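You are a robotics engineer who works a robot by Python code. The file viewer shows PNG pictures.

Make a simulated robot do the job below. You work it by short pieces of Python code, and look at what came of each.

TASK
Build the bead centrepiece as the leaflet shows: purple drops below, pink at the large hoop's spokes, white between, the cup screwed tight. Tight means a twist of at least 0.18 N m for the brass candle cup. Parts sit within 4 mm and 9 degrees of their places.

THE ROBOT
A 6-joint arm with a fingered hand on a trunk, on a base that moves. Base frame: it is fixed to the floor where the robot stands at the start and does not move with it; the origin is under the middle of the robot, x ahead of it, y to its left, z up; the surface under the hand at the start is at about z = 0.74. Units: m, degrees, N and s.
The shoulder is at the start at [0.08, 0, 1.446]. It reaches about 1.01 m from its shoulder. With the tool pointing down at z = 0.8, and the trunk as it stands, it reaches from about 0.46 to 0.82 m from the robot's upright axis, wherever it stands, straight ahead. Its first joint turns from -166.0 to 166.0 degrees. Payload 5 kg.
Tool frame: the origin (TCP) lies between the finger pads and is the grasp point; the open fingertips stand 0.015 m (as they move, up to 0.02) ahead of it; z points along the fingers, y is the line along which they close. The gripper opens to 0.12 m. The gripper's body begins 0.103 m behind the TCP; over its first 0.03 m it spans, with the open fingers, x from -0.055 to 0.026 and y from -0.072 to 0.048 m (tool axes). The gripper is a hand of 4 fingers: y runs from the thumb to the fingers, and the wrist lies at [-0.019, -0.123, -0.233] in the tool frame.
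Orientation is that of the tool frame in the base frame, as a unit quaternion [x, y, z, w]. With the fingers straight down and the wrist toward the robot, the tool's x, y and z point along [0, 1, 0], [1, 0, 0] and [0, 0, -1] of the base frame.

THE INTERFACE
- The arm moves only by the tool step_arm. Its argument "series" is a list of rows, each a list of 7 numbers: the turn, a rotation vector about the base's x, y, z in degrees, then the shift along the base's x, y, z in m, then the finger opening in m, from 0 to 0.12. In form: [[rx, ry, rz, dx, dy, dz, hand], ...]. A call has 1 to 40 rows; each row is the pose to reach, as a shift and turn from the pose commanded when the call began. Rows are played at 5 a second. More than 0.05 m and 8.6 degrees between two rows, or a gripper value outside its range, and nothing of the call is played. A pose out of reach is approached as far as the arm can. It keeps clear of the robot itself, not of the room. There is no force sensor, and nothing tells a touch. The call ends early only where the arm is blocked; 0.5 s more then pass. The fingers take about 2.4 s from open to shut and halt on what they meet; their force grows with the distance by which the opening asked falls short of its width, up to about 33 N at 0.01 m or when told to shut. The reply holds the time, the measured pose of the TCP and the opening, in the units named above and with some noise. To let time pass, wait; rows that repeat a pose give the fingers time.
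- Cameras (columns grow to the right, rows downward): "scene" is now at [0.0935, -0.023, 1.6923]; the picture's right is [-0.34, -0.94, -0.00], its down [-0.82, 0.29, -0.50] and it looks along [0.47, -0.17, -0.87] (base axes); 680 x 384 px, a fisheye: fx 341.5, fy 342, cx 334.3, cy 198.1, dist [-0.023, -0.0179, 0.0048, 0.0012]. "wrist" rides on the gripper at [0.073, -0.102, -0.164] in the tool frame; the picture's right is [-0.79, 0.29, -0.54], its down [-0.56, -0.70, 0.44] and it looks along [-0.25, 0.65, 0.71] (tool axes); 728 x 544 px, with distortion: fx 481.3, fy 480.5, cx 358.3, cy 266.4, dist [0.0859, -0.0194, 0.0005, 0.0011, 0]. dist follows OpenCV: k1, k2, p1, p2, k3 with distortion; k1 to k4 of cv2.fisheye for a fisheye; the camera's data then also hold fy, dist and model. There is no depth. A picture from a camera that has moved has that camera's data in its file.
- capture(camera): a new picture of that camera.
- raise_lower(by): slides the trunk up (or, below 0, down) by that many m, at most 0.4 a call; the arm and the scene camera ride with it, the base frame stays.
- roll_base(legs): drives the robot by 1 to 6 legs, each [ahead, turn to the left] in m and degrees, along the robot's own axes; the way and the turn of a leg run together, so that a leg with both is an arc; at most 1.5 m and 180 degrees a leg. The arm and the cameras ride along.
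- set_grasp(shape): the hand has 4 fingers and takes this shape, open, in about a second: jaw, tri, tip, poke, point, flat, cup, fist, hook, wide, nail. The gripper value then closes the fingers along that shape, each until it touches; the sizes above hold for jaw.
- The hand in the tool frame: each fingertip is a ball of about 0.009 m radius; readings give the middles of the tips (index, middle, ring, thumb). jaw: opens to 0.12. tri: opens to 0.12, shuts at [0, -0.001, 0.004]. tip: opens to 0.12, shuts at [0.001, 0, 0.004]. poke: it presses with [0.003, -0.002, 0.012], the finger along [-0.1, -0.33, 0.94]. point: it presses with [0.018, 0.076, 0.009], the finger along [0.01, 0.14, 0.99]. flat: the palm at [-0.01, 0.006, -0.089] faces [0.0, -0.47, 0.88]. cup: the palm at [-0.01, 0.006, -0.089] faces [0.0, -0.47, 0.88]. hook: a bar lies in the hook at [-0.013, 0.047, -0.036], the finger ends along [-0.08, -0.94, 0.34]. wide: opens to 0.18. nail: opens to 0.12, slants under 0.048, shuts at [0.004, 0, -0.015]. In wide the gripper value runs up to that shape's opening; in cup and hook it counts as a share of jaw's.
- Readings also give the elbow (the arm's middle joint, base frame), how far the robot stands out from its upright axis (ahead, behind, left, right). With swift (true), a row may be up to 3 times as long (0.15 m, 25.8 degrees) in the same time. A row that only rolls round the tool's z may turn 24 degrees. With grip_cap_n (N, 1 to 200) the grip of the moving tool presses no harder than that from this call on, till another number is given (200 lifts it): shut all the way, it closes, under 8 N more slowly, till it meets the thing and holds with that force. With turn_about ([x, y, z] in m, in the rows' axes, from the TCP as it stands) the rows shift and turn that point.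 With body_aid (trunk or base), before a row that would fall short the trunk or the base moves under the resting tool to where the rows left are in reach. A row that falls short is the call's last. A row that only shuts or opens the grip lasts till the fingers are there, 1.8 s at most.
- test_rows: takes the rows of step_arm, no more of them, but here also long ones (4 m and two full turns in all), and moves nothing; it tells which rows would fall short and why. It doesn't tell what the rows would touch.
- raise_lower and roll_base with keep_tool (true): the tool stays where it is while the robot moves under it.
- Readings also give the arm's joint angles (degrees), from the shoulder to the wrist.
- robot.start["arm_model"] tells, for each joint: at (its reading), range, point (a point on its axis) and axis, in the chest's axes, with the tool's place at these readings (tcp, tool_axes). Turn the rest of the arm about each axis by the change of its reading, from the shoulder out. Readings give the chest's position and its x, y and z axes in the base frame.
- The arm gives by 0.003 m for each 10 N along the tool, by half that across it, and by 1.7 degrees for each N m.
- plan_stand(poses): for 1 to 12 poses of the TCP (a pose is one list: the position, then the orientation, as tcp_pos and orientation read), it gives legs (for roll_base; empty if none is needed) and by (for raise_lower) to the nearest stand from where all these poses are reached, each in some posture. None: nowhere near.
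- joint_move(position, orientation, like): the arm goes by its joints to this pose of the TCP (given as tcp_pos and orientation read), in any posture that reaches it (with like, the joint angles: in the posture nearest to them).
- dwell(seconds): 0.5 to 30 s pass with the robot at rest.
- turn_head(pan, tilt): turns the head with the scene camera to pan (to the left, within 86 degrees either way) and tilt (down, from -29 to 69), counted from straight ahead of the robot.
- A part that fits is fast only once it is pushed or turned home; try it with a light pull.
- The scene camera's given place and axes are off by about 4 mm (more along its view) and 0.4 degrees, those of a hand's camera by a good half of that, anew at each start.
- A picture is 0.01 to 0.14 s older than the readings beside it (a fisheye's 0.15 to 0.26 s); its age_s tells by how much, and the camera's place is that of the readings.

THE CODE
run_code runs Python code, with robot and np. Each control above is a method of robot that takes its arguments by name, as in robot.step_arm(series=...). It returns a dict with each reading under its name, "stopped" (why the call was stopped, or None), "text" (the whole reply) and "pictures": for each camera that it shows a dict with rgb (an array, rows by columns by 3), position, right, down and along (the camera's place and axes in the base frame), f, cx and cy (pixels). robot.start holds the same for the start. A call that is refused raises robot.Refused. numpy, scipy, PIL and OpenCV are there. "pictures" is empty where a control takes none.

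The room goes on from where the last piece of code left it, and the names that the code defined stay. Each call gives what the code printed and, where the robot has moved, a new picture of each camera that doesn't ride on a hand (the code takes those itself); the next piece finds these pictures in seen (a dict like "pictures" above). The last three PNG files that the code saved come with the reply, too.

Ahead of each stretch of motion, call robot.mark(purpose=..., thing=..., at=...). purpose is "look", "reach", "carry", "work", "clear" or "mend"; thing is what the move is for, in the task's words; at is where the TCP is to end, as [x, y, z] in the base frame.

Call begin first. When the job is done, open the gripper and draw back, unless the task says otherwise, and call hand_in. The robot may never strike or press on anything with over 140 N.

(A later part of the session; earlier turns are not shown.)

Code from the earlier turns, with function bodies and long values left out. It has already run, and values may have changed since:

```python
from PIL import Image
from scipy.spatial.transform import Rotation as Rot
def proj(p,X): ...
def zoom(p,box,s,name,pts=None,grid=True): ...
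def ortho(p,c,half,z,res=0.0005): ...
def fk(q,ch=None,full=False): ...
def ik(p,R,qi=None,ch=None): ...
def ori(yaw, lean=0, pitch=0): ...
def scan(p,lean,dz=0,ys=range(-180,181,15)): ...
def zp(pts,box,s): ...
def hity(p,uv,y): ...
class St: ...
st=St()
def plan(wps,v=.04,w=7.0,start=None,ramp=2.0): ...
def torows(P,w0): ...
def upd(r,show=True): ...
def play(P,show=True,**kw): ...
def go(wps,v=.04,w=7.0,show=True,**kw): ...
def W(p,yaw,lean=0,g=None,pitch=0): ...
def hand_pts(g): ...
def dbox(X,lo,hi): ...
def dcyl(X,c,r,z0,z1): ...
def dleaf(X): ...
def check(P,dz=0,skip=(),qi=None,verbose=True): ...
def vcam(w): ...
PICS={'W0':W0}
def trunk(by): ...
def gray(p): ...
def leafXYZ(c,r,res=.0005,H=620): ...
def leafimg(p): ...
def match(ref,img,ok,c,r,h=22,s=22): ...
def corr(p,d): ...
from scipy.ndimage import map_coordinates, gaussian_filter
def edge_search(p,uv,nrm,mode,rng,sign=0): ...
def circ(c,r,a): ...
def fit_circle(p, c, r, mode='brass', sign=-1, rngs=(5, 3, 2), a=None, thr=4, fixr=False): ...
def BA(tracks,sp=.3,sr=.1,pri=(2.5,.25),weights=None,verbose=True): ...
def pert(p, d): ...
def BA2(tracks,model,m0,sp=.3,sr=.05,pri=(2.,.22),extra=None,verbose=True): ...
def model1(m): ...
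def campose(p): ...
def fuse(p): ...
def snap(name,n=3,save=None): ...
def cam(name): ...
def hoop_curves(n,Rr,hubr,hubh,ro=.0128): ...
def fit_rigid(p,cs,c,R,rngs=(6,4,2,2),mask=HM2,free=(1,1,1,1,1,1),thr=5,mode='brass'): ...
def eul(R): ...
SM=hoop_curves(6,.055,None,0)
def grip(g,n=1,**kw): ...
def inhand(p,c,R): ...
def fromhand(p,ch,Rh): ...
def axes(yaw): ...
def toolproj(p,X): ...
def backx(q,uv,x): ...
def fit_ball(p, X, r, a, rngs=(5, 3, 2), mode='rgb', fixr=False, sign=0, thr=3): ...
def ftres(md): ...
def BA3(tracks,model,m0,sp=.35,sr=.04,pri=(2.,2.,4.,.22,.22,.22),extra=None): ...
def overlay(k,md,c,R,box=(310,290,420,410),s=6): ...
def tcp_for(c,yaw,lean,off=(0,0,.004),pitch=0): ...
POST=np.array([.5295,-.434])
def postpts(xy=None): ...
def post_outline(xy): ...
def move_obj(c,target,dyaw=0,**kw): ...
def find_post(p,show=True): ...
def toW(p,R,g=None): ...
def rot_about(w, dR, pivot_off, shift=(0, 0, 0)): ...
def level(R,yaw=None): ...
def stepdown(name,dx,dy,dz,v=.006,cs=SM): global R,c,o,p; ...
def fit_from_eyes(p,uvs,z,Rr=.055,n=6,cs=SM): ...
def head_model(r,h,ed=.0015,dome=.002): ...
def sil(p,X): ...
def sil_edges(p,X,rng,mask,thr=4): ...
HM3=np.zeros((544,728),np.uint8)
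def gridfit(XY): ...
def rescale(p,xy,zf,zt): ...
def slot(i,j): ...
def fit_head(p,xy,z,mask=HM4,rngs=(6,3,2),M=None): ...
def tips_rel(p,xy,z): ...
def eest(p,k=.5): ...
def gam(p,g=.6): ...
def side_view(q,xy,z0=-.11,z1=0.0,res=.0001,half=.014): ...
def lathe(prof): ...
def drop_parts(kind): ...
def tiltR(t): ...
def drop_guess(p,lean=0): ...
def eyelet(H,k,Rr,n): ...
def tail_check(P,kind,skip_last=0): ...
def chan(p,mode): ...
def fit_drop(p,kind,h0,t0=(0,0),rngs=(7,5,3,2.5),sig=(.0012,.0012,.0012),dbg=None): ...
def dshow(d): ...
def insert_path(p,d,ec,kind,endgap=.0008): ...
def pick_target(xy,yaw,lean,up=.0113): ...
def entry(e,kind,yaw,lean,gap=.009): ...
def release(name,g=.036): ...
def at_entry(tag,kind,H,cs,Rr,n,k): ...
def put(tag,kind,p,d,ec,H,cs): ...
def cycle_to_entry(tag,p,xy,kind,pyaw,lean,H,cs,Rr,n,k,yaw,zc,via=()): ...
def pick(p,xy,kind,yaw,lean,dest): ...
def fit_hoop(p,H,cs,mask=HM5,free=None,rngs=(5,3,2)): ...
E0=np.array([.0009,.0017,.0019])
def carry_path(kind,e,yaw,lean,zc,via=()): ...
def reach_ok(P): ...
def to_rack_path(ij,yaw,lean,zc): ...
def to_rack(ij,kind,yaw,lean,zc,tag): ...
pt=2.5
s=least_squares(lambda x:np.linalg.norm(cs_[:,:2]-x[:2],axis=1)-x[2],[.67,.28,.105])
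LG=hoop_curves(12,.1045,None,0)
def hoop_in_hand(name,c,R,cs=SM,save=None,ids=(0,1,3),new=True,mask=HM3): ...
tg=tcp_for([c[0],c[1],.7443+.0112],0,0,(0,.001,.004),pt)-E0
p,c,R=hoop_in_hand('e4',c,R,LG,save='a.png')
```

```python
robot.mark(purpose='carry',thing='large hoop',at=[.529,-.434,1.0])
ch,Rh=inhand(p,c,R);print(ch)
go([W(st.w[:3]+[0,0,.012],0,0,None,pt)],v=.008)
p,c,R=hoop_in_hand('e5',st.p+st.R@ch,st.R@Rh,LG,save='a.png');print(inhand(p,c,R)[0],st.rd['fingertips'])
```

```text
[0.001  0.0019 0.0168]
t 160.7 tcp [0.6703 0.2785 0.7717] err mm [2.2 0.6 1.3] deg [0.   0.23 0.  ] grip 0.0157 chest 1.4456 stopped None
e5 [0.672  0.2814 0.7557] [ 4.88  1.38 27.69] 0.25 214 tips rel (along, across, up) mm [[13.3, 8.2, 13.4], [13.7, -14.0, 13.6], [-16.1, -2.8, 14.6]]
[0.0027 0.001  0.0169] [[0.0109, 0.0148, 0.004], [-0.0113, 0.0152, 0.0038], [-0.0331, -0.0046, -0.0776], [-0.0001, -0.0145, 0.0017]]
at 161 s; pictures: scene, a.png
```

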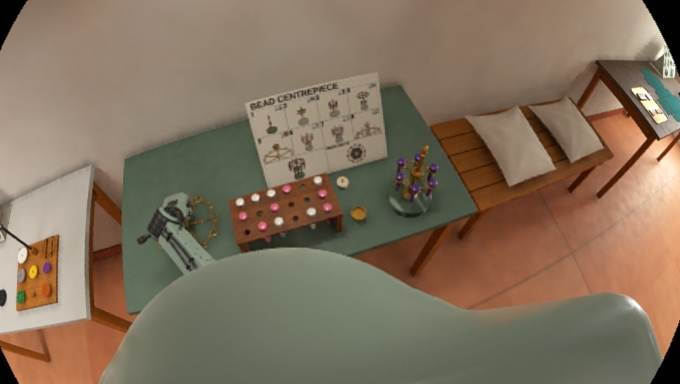

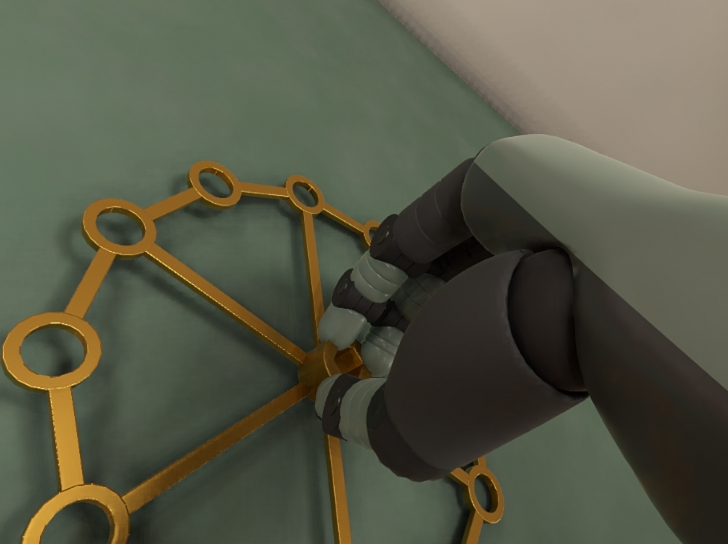

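```python
robot.mark(purpose='mend',thing='large hoop',at=[.670,.280,.758])
go([W(st.w[:3]+[0,0,-.0115],0,0,None,pt)],v=.008)
grip(.028,1)
p,c,R=hoop_in_hand('e6',np.array([c[0],c[1],.7445]),Rot.from_euler('z',28.5,degrees=True).as_matrix(),LG,save='a.png');print(st.rd['fingertips'])
```

```text
t 161.8 tcp [0.6698 0.2803 0.7622] err mm [1.7 2.4 3.3] deg [-0.08 -0.01 -0.  ] grip 0.0158 chest 1.4457 stopped None
t 163.2 tcp [0.6687 0.2794 0.7605] err mm [0.6 1.5 1.6] deg [0.08 0.15 0.  ] grip 0.0284 chest 1.4456 stopped None
e6 [0.6718 0.2854 0.7444] [ 0.11  0.11 23.9 ] 0.22 210 tips rel (along, across, up) mm [[20.0, 4.6, 11.7], [19.7, -16.0, 13.3], [-25.8, -5.9, 12.1]]
[[0.0102, 0.0227, 0.0055], [-0.0104, 0.0225, 0.0039], [-0.033, -0.0087, -0.0658], [-0.0003, -0.023, 0.0032]]
at 163 s; pictures: scene, a.png
```

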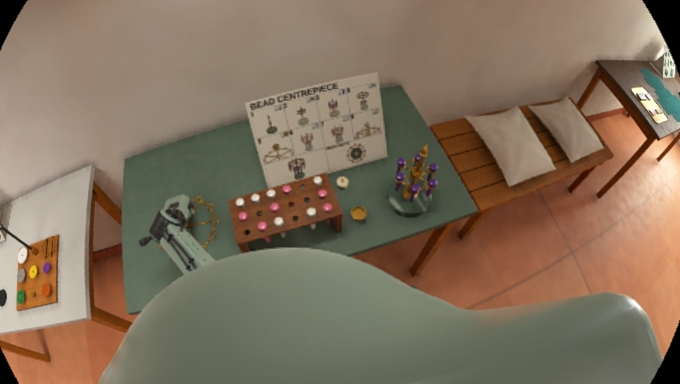

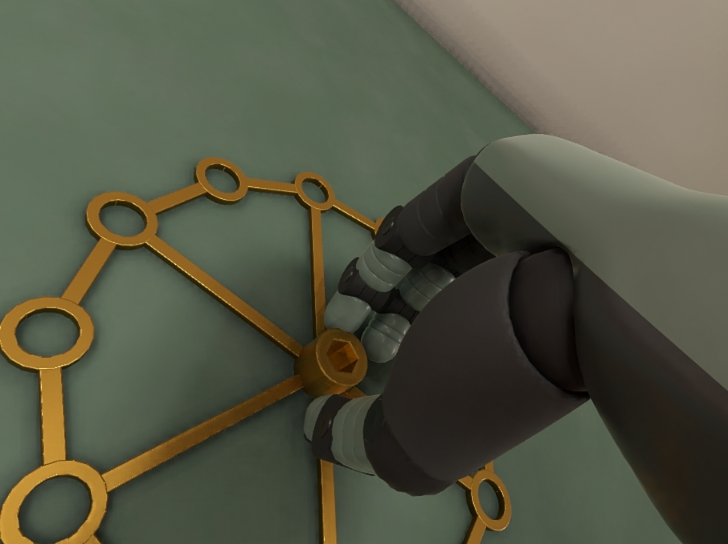

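```python
pt=1.5;yw=23.9
tg=tcp_for([c[0],c[1],.7444+.0112],yw,0,(0,.0018,.0035),pt)-[.001,.0018,.0022];print(tg,st.w[:3])
go([W((st.w[0]+.001,st.w[1]+.003,st.w[2]+.004),8,0,.033,2),W(tg+[0,0,.005],yw,0,.032,pt)],v=.01,w=7)
p,c,R=hoop_in_hand('e7',c,R,LG,save='a.png');print(st.rd['fingertips'])
```

```text
[0.6691 0.2828 0.7569] [0.6681 0.2779 0.7589]
t 164.9 tcp [0.6694 0.2849 0.7639] err mm [0.3 2.1 2. ] deg [-0.3  -0.05 -0.08] grip 0.0309 chest 1.4456 stopped None
e7 [0.6718 0.2849 0.7447] [-0.03  0.18 23.93] 0.25 211 tips rel (along, across, up) mm [[23.3, 11.8, 15.5], [24.6, -10.3, 14.8], [-27.8, 0.8, 13.9]]
[[0.0113, 0.025, 0.0042], [-0.0108, 0.0263, 0.0051], [-0.033, -0.0087, -0.0658], [0.0003, -0.0261, 0.0046]]
at 165 s; pictures: scene, a.png
```

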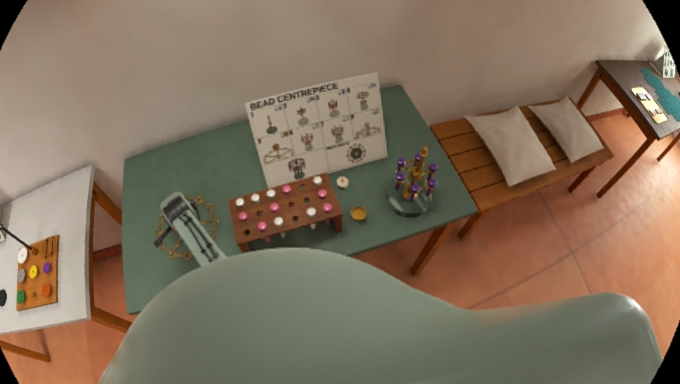

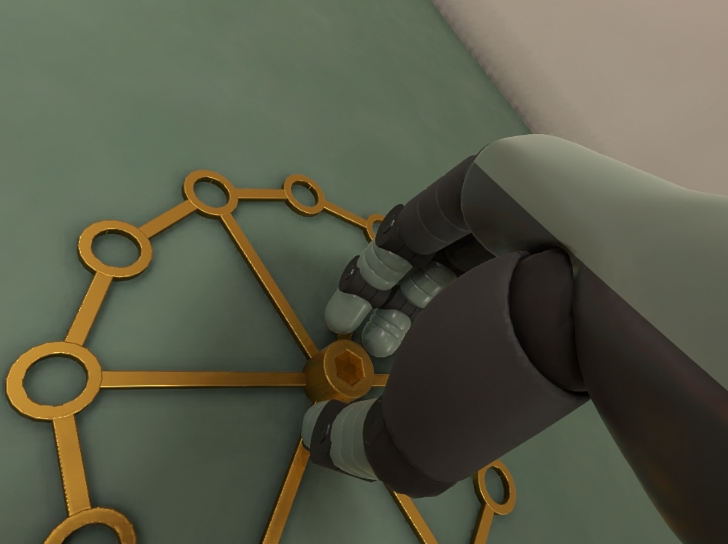

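```python
xa,ya=axes(yw)
go([W(st.w[:3]-xa*.0007-[0,0,.0046],yw,0,.024,pt)],v=.008)
p,c,R=hoop_in_hand('e8',c,R,LG);print(st.rd['fingertips'])
grip(.002,2,grip_cap_n=13);print(st.rd['fingertips'])
p,c,R=hoop_in_hand('e9',c,R,LG,save='a.png')
Image.fromarray(np.hstack([zoom(gam(PICS[k]),(285,290,410,430),5,None,pts=toolproj(cam(k),PICS[k]['ft'][[0,1,3]])) for k in('e8','e9')])).save('b.png')
```

```text
t 165.9 tcp [0.6699 0.2845 0.759 ] err mm [0.5 2.3 1.7] deg [-0.3  -0.05 -0.24] grip 0.0241 chest 1.4456 stopped None
e8 [0.6723 0.2847 0.7452] [-0.04  0.15 23.9 ] 0.23 208 tips rel (along, across, up) mm [[17.4, 11.5, 10.7], [17.8, -11.4, 9.4], [-19.8, -0.7, 11.3]]
[[0.0114, 0.0187, 0.0037], [-0.0114, 0.0191, 0.0052], [-0.0337, -0.0076, -0.0696], [-0.0008, -0.0184, 0.0022]]
t 167.0 tcp [0.6698 0.2843 0.7591] err mm [0.4 2.1 1.8] deg [-0.3  -0.05 -0.24] grip 0.0224 chest 1.4456 stopped None
[[0.0114, 0.0187, 0.0037], [-0.011, 0.0191, 0.0034], [-0.0331, -0.0069, -0.0747], [0.0008, -0.0172, 0.0024]]
e9 [0.6722 0.2847 0.7452] [-0.03  0.16 23.92] 0.24 211 tips rel (along, across, up) mm [[17.3, 11.4, 10.9], [17.6, -11.0, 11.3], [-18.7, 0.8, 11.3]]
at 167 s; pictures: scene, a.png, b.png
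```

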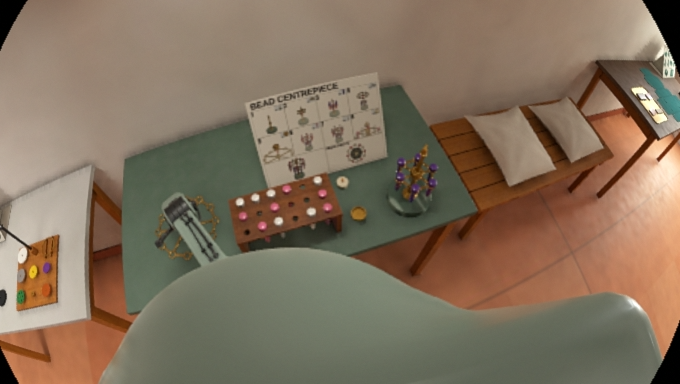

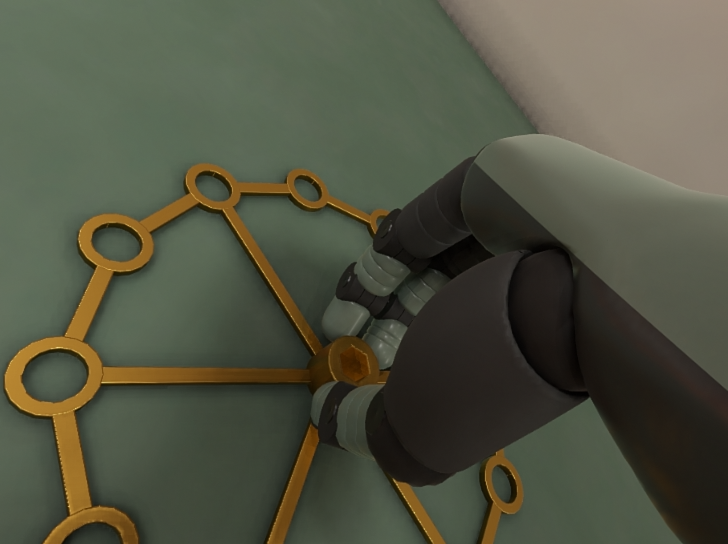

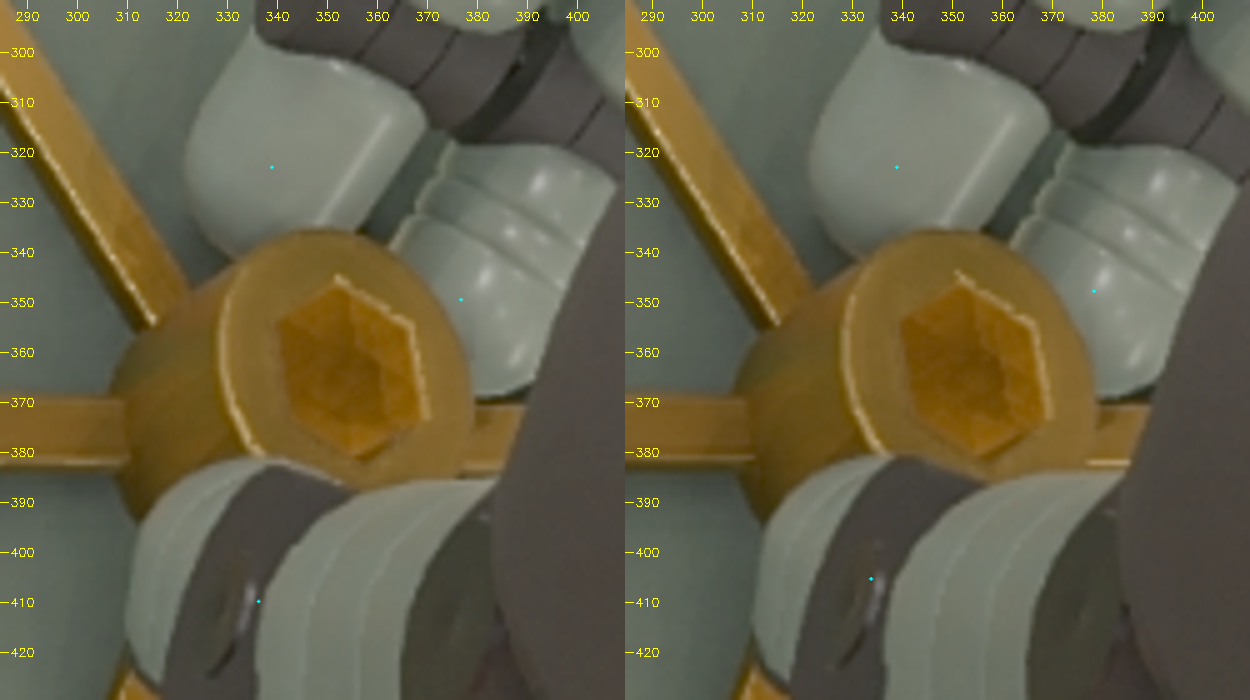

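```python
robot.mark(purpose='carry',thing='large hoop',at=[.529,-.434,1.0])
ch,Rh=inhand(p,c,R);print(ch)
go([W(st.w[:3]+[0,0,.022],yw,0,None,pt)],v=.01)
p,c,R=hoop_in_hand('e10',st.p+st.R@ch,st.R@Rh,LG,save='a.png');print(inhand(p,c,R)[0],st.rd['fingertips'])
```

```text
[0.0001 0.0012 0.0142]
t 168.3 tcp [0.6723 0.2831 0.7808] err mm [2.9 0.9 1.5] deg [-0.3  -0.05 -0.24] grip 0.0198 chest 1.4456 stopped None
e10 [0.6734 0.2833 0.7655] [-1.32  3.97 20.15] 0.25 216 tips rel (along, across, up) mm [[14.6, 10.7, 11.3], [14.9, -11.4, 12.2], [-15.6, 1.3, 12.7]]
[-0.0008  0.0011  0.0153] [[0.0099, 0.0159, 0.0043], [-0.0122, 0.0163, 0.0035], [-0.0323, -0.004, -0.0778], [0.0004, -0.0142, 0.0022]]
at 168 s; pictures: scene, a.png
```

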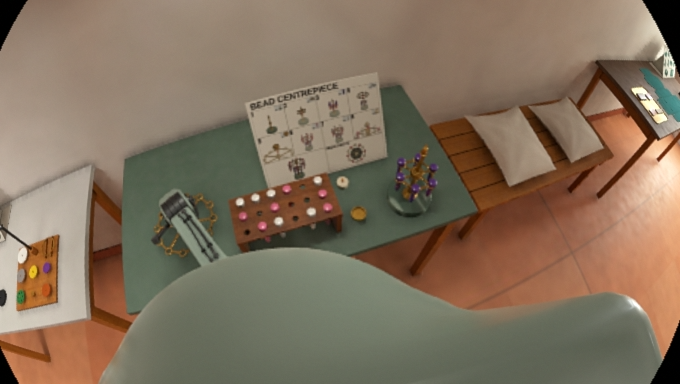

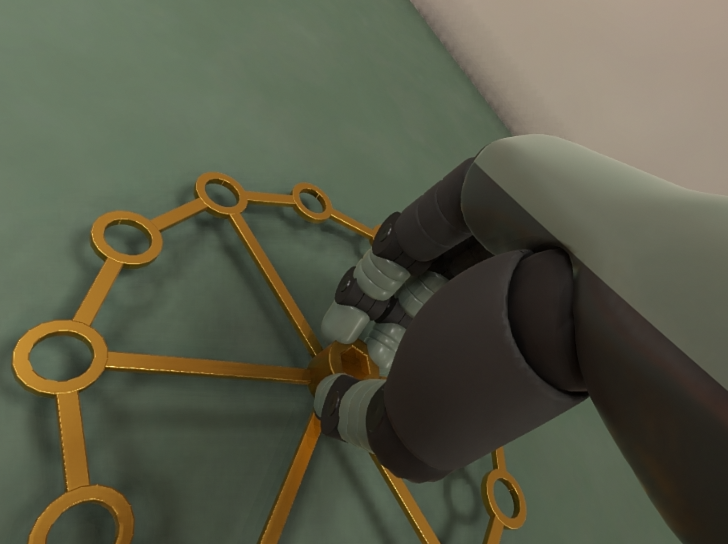

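```python
ch,Rh=inhand(p,c,R)
def rel(p,c,R,ch,Rh):
    c2,R2=inhand(p,c,R);print('shift in hand mm',((c2-ch)*1e3).round(1),'turn deg',np.degrees(Rot.from_matrix(R2@Rh.T).as_rotvec()).round(1),np.array(st.rd['fingertips'])[[0,1,3]].tolist())
go([W(st.w[:3]+[0,0,.02],yw,0,None,pt)],v=.005)
p,c,R=hoop_in_hand('e11',st.p+st.R@ch,st.R@Rh,LG,save='a.png');rel(p,c,R,ch,Rh)
```

```text
t 169.9 tcp [0.6709 0.283  0.8014] err mm [1.5 0.8 2.1] deg [-0.3  -0.05 -0.24] grip 0.0195 chest 1.4456 stopped None
e11 [0.673  0.2827 0.7862] [-1.38  4.17 20.67] 0.24 218 tips rel (along, across, up) mm [[14.5, 10.8, 11.3], [14.9, -11.3, 12.3], [-15.6, 1.4, 12.7]]
shift in hand mm [-0.2  0.   0. ] turn deg [ 0.3 -0.1 -0.5] [[0.0099, 0.0159, 0.0043], [-0.0122, 0.0163, 0.0035], [0.0004, -0.0142, 0.0022]]
at 170 s; pictures: scene, a.png
```

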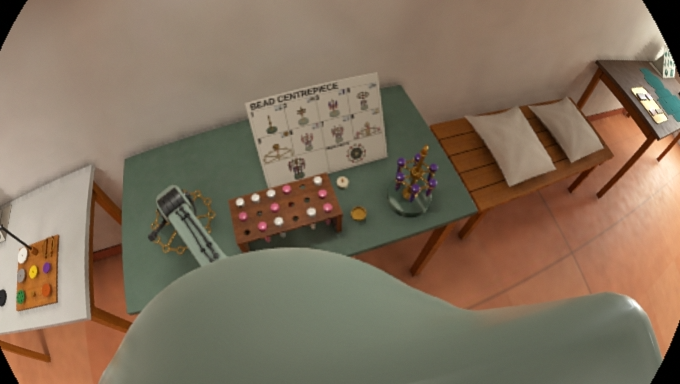

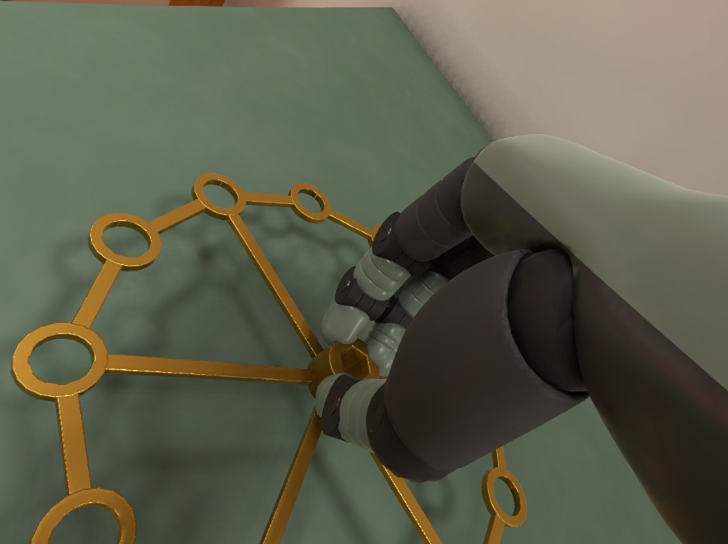

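```python
ch,Rh=inhand(p,c,R)
def hand_for(cw,Rw,ch,Rh,e=None):
    Rt=Rw@Rh.T;return toW(np.array(cw)-Rt@ch-(E0 if e is None else e),Rt)
Rz=lambda a:Rot.from_euler('z',a,degrees=True).as_matrix()
wE=hand_for([POST[0]-.004,POST[1]+.012,1.032],Rz(27.8),ch,Rh);print(wE)
w0=st.w.copy()
def mixw(pos,f): return np.r_[pos,w0[3:6]+(wE[3:6]-w0[3:6])*f,w0[6]]
P=plan([mixw((.665,.275,.87),.3),mixw((.62,.19,.97),.6),mixw((.555,-.08,1.05),.9),mixw((.527,-.30,1.058),1),wE],v=.035,ramp=3)
check(P);reach_ok(P);play(P)
p,c,R=hoop_in_hand('e12',st.p+st.R@ch,st.R@Rh,LG,save='a.png');rel(p,c,R,ch,Rh)
o=find_post(p)
zoom(p,(130,300,410,530),4.6,'b.png',pts=proj(p,post_outline(POST)))
```

```text
[ 0.522  -0.4245  1.0453 30.8324 -0.9072  5.6736  0.002 ]
n 28 ik 0.0 {'table': (0.0515, 0, 4), 'rack': (0.1077, 8, 4), 'leaf': (0.225, 10, 9), 'post': (0.021, 27, 4)} qmin [ -24.   10.    0.   67.    0. -111.  -71.] qmax [ 58.  40.   0. 123.  46. -50.  -0.]
t 175.8 tcp [ 0.524  -0.4249  1.0476] err mm [ 2.  -0.4  2.3] deg [ 0.04  0.05 -0.07] grip 0.0149 chest 1.4459 stopped None
e12 [ 0.5261 -0.4246  1.0288] [ 0.73  0.4  28.73] 0.37 175 tips rel (along, across, up) mm [[13.2, 11.8, 16.9], [13.4, -11.1, 15.1], [-16.3, 0.4, 14.4]]
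shift in hand mm [-0.5 -0.3  3.5] turn deg [ 0.3  0.8 -0.9] [[0.0107, 0.0156, 0.0035], [-0.0123, 0.0157, 0.0049], [-0.0008, -0.014, 0.0029]]
cone [ 0.5304 -0.4338  0.7698] 0.71 11
loc [ 0.529  -0.4352  0.8752] 0.23 16
upc [ 0.5296 -0.4345  0.9805] 0.17 32
at 176 s; pictures: scene, a.png, b.png
```

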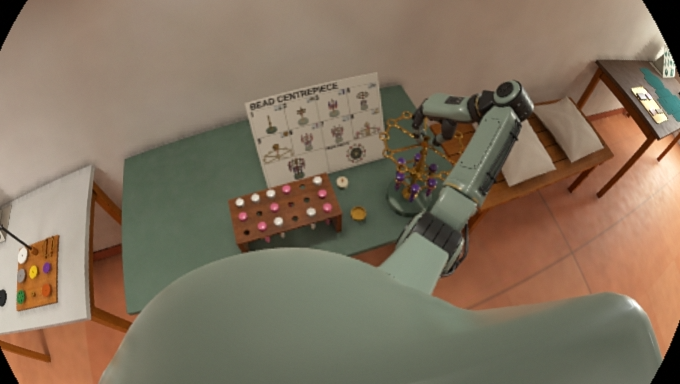

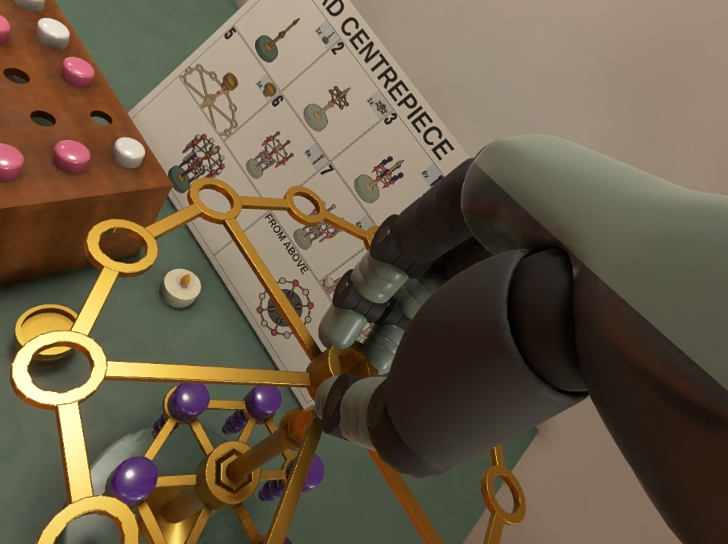

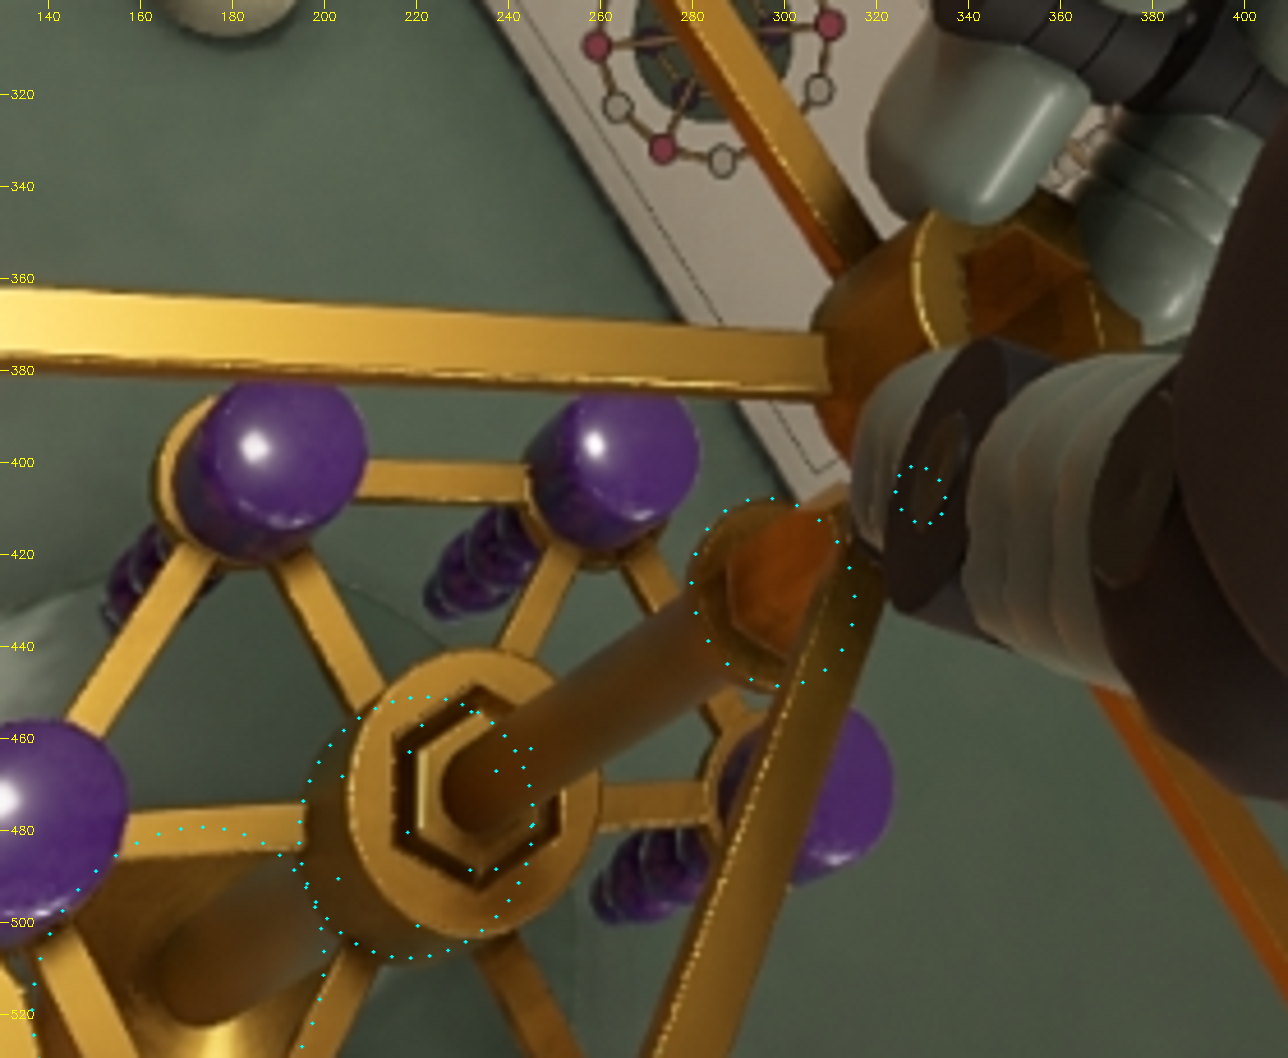

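```python
Image.fromarray(np.hstack([zoom(gam(PICS[k]),(285,290,410,430),5,None) for k in('e11','e12')])).save('b.png')
def chan_sat(p):
    f=p['rgb'].astype(np.float32);return gaussian_filter(np.minimum((f[...,0]-f[...,2]),90)*.7,.6)
p['_brass2']=chan_sat(p)
c1,R1,res,n,E=fit_rigid(p,LG,*fromhand(p,ch,Rh),rngs=(6,4,2,2),mask=HM3,mode='brass2');print(c1,eul(R1),res,n);rel(p,c1,R1,ch,Rh)
zoom(p,(0,160,540,544),2.6,'c.png',pts=np.concatenate([proj(p,circ(cc,r,a)@R1.T+c1) for cc,r,a in LG]))
```

```text
[ 0.5257 -0.4247  1.0312] [ 0.03  0.87 28.67] 0.2487474292373889 148
shift in hand mm [-0.3 -0.4  1.1] turn deg [ 0.8  0.1 -0.9] [[0.0107, 0.0156, 0.0035], [-0.0123, 0.0157, 0.0049], [-0.0008, -0.014, 0.0029]]
at 176 s; pictures: b.png, c.png
```

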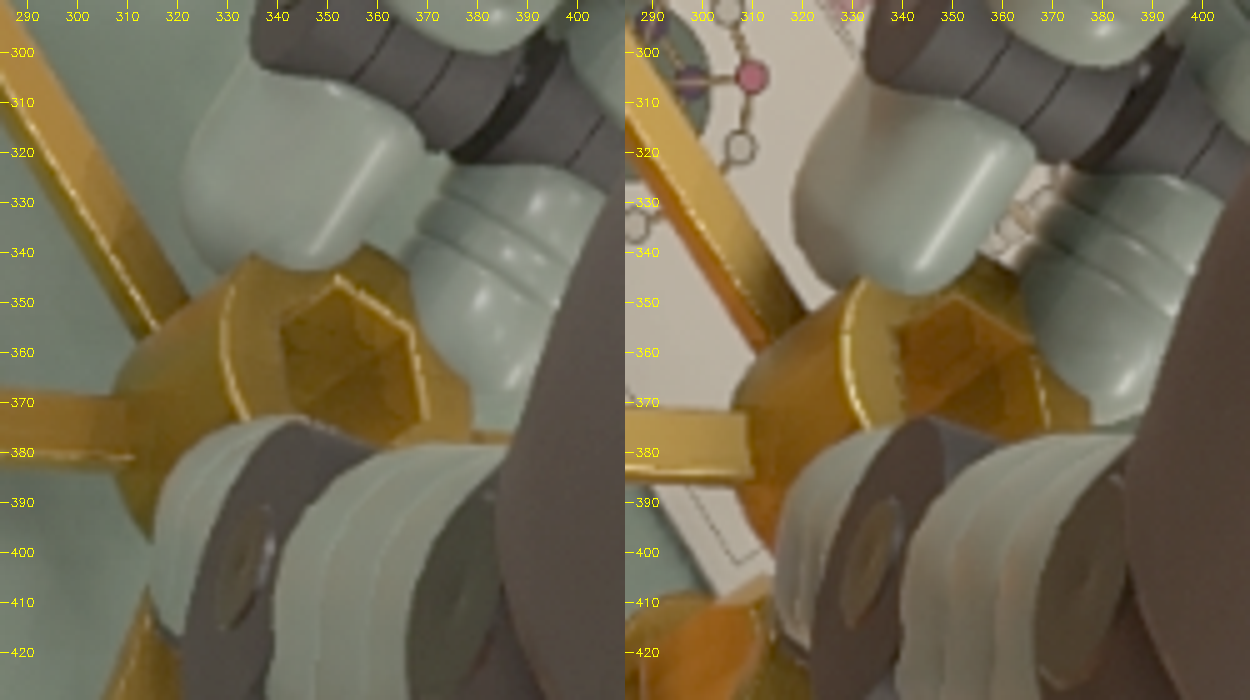

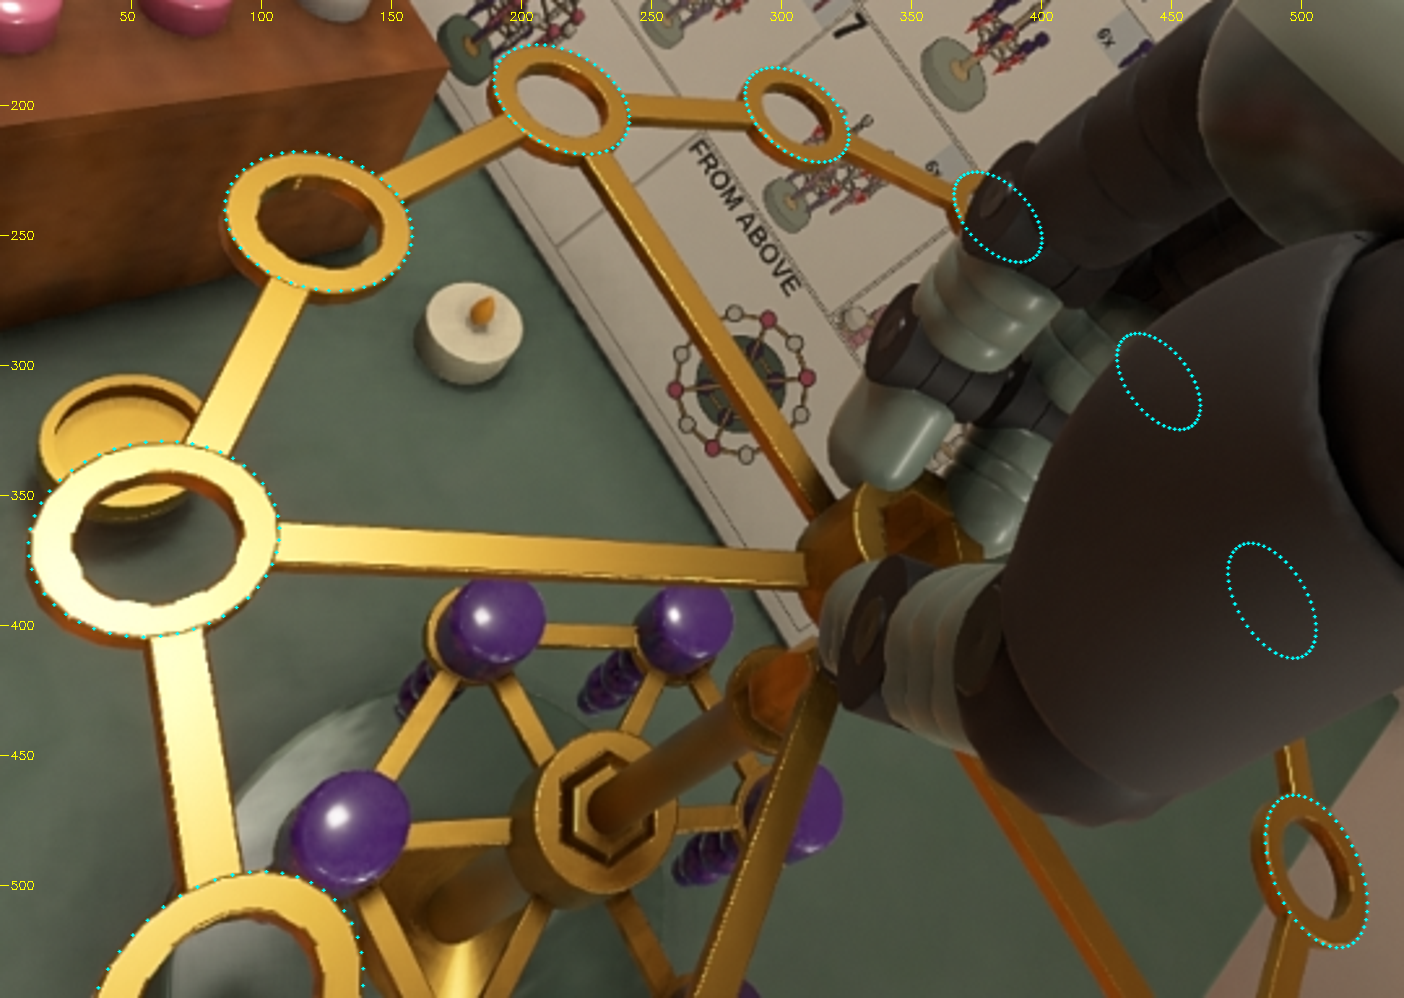

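```python
def chan(p,mode):
    key='_'+mode
    if key not in p:
        f=p['rgb'].astype(np.float32);r,g,b=f[...,0],f[...,1],f[...,2]
        if mode=='P': im=np.clip((b-g)/(r+g+b+25)*300,-25,25)*2
        elif mode=='K': im=np.minimum(np.clip((r+b*1.2-2*g)/(r+g+b+25)*300,-10,45),np.clip((b-.62*g)/(r+g+b+25)*500,-10,45))*2
        elif mode=='W': im=b
        elif mode=='brass2': im=np.minimum(r-b,90)*.7
        else: im={'brass':r-.8*g,'gray':f.mean(2),'red':r}[mode]
        p[key]=gaussian_filter(im,.8 if mode in'PK' else .6)
    return p[key]
def lg_in_hand(name,save='a.png'):
    p=snap(name,save=save);c,R,res,n,E=fit_rigid(p,LG,*fromhand(p,ch,Rh),rngs=(7,5,3,2,2),mask=HM3,mode='brass2');print(name,c,eul(R),round(res,2),n);rel(p,c,R,ch,Rh);return p,c,R
c,R=c1,R1;ch,Rh=inhand(p,c,R)
PX=np.array([.5296,-.4339])
ee=np.array([.0013,.0009,.002])
wa=hand_for([*PX,1.021],Rz(27.8),ch,Rh,ee);wb=hand_for([*PX,1.0005],Rz(27.8),ch,Rh,ee)
go([wa,wb],v=.009)
p,c,R=lg_in_hand('e13');o=find_post(p)
zoom(p,(130,300,410,530),4.6,'b.png',pts=proj(p,np.r_[post_outline(PX),circ([0,0,.0165],.0081,np.radians(np.arange(30,390,60)))@R.T+c]))
```

```text
t 177.5 tcp [ 0.5258 -0.4344  1.0154] err mm [0.2 0.8 0.6] deg [-0.36 -0.14  0.02] grip 0.0151 chest 1.446 stopped None
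e13 [ 0.5286 -0.4341  0.9998] [-1.22 -0.04 26.48] 0.24 161
shift in hand mm [ 0.2 -0.1 -0. ] turn deg [-0.1 -1.   1.3] [[0.0107, 0.0156, 0.0035], [-0.0114, 0.0159, 0.0035], [-0.0008, -0.014, 0.0029]]
cone [ 0.5295 -0.4348  0.7698] 0.15 34
loc [ 0.5279 -0.4345  0.8752] 0.35 13
upc [ 0.5282 -0.4327  0.9805] 0.09 13
at 177 s; pictures: scene, a.png, b.png
```

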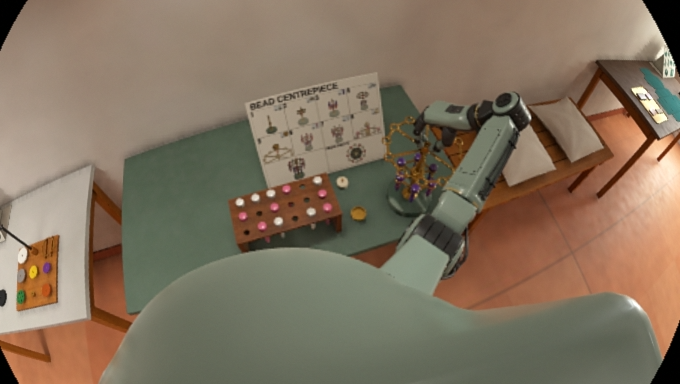

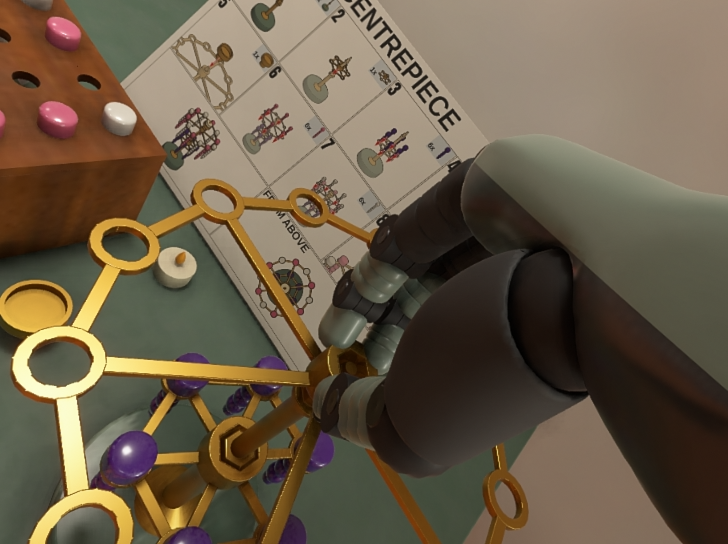

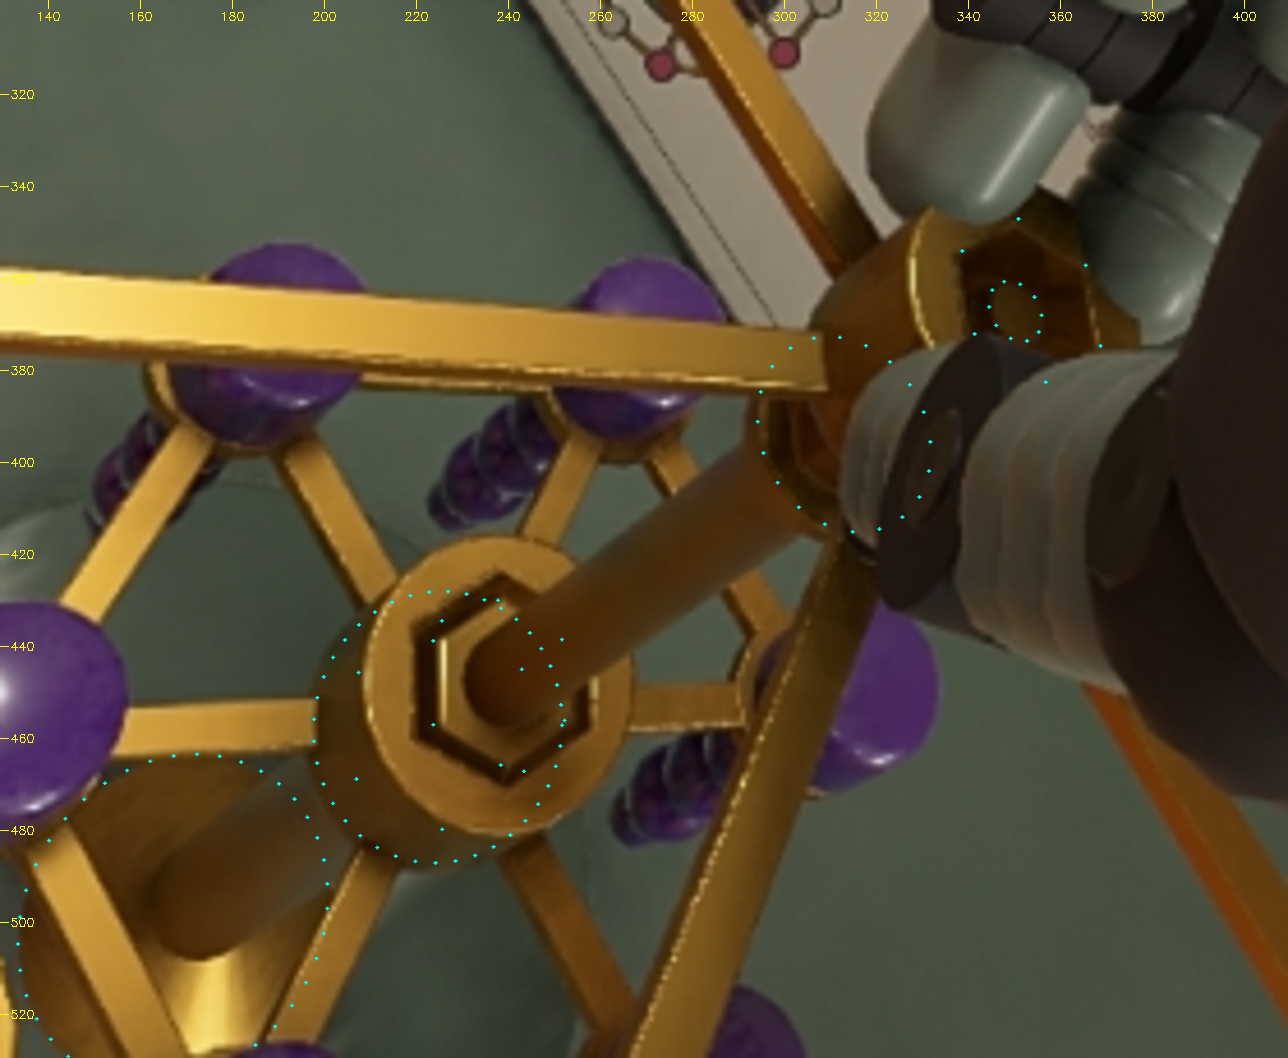

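```python
ch,Rh=inhand(p,c,R)
ee=np.array([.0007,.0009,.0012])
go([hand_for([.5294,-.4343,.992],Rz(27.8),ch,Rh,ee)],v=.006)
p,c,R=lg_in_hand('e14')
if st.e[2]<.0035:
    ch,Rh=inhand(p,c,R)
    w1=st.w.copy();w1[2]-=c[2]-.9845;go([w1],v=.005)
    p,c,R=lg_in_hand('e15')
zoom(p,(230,290,410,460),6,'b.png')
```

```text
t 178.7 tcp [ 0.5272 -0.434   1.0082] err mm [0.8 1.9 1.1] deg [-0.1   0.15  0.05] grip 0.0152 chest 1.4459 stopped None
e14 [ 0.5292 -0.4332  0.9917] [ 0.34  0.19 26.99] 0.27 159
shift in hand mm [ 0.1 -0.  -0.1] turn deg [-0.1  0.2  0.9] [[0.0107, 0.0156, 0.0035], [-0.0114, 0.0159, 0.0035], [0.0009, -0.0139, 0.002]]
t 179.8 tcp [ 0.5268 -0.4347  1.0011] err mm [0.4 1.2 1.2] deg [-0.06 -0.    0.05] grip 0.0149 chest 1.4459 stopped None
e15 [ 0.5289 -0.4338  0.9848] [ 0.24  0.35 27.31] 0.24 155
shift in hand mm [ 0.1 -0.1  0.1] turn deg [ 0.3  0.  -0.4] [[0.0107, 0.0156, 0.0035], [-0.0106, 0.0155, 0.0033], [0.0009, -0.0139, 0.002]]
at 180 s; pictures: scene, a.png, b.png
```

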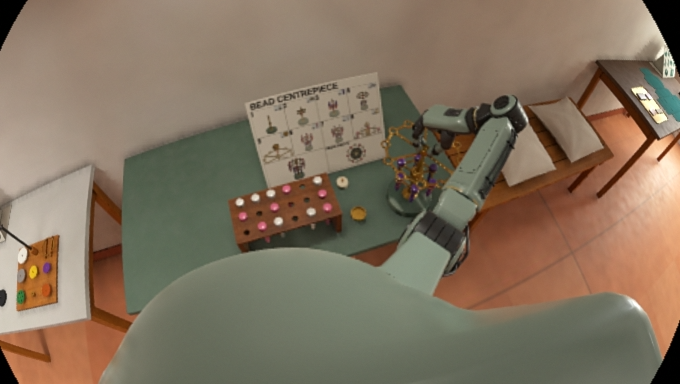

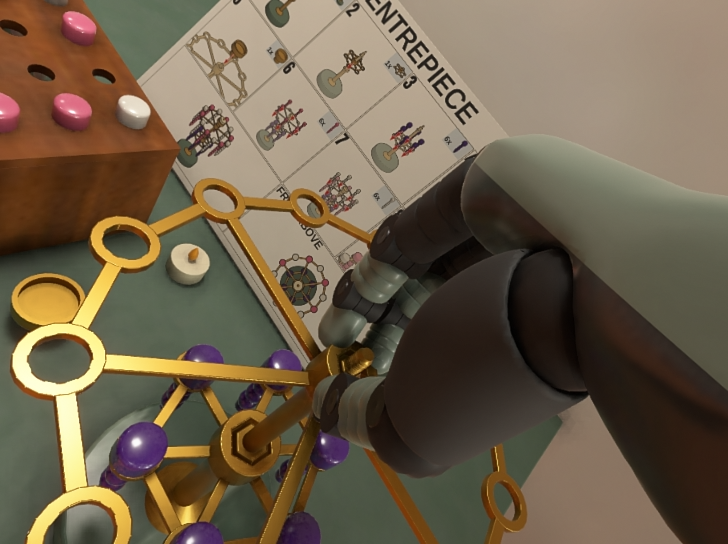

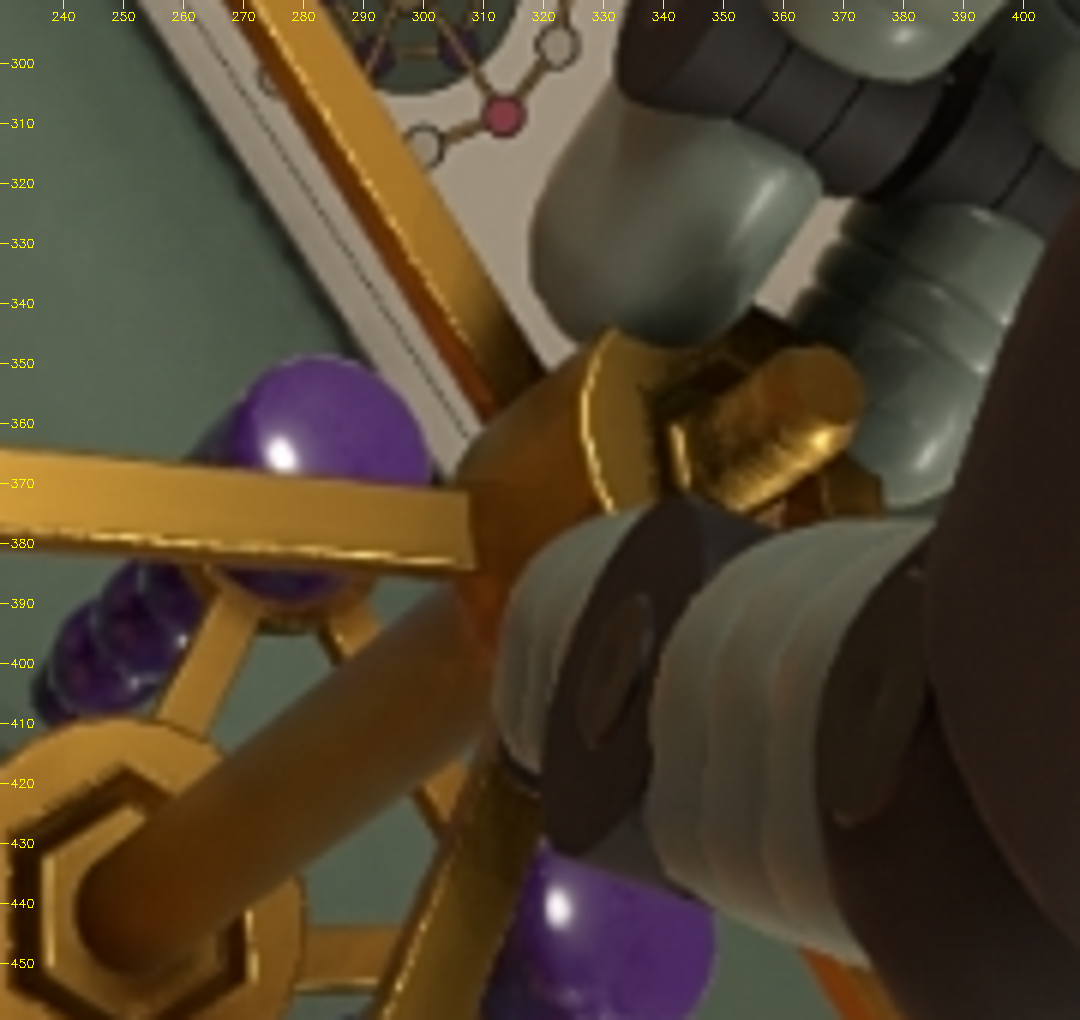

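```python
robot.mark(purpose='work',thing='large hoop',at=[float(x) for x in st.p-[0,0,.002]])
ch,Rh=inhand(p,c,R)
w1=st.w.copy();w1[2]-=.0035;go([w1],v=.004)
p,c,R=lg_in_hand('e16')
robot.mark(purpose='clear',thing='large hoop',at=[.52,-.43,1.05])
w1=st.w.copy();w1[2]+=.002;w2=w1.copy();w2[6]=.04
play([w1,w2],grip_cap_n=200)
p=snap('e17',save='a.png');c,R,res,n,E=fit_rigid(p,LG,c,R,rngs=(7,5,3,2,2),mask=HM3,mode='brass2');print(c,eul(R),res,n)
zoom(p,(230,290,410,460),6,'b.png')
```

```text
t 180.5 tcp [ 0.5266 -0.4346  1.0008] err mm [0.2 1.3 4.4] deg [-0.2  -0.04 -0.11] grip 0.015 chest 1.4462 stopped None
e16 [ 0.5297 -0.4343  0.9853] [ 0.09  0.37 27.41] 0.25 164
shift in hand mm [-0.1  0.1 -0.2] turn deg [ 0.1  0.1 -0. ] [[0.0107, 0.0156, 0.0035], [-0.0106, 0.0155, 0.0033], [0.0009, -0.0139, 0.002]]
t 182.4 tcp [ 0.528  -0.4334  1.0018] err mm [1.6 2.5 3.4] deg [-0.3   0.26  0.05] grip 0.0445 chest 1.4461 stopped None
[ 0.5295 -0.434   0.9849] [-0.82 -1.77 27.66] 0.46160344932062336 124
at 182 s; pictures: scene, a.png, b.png
```

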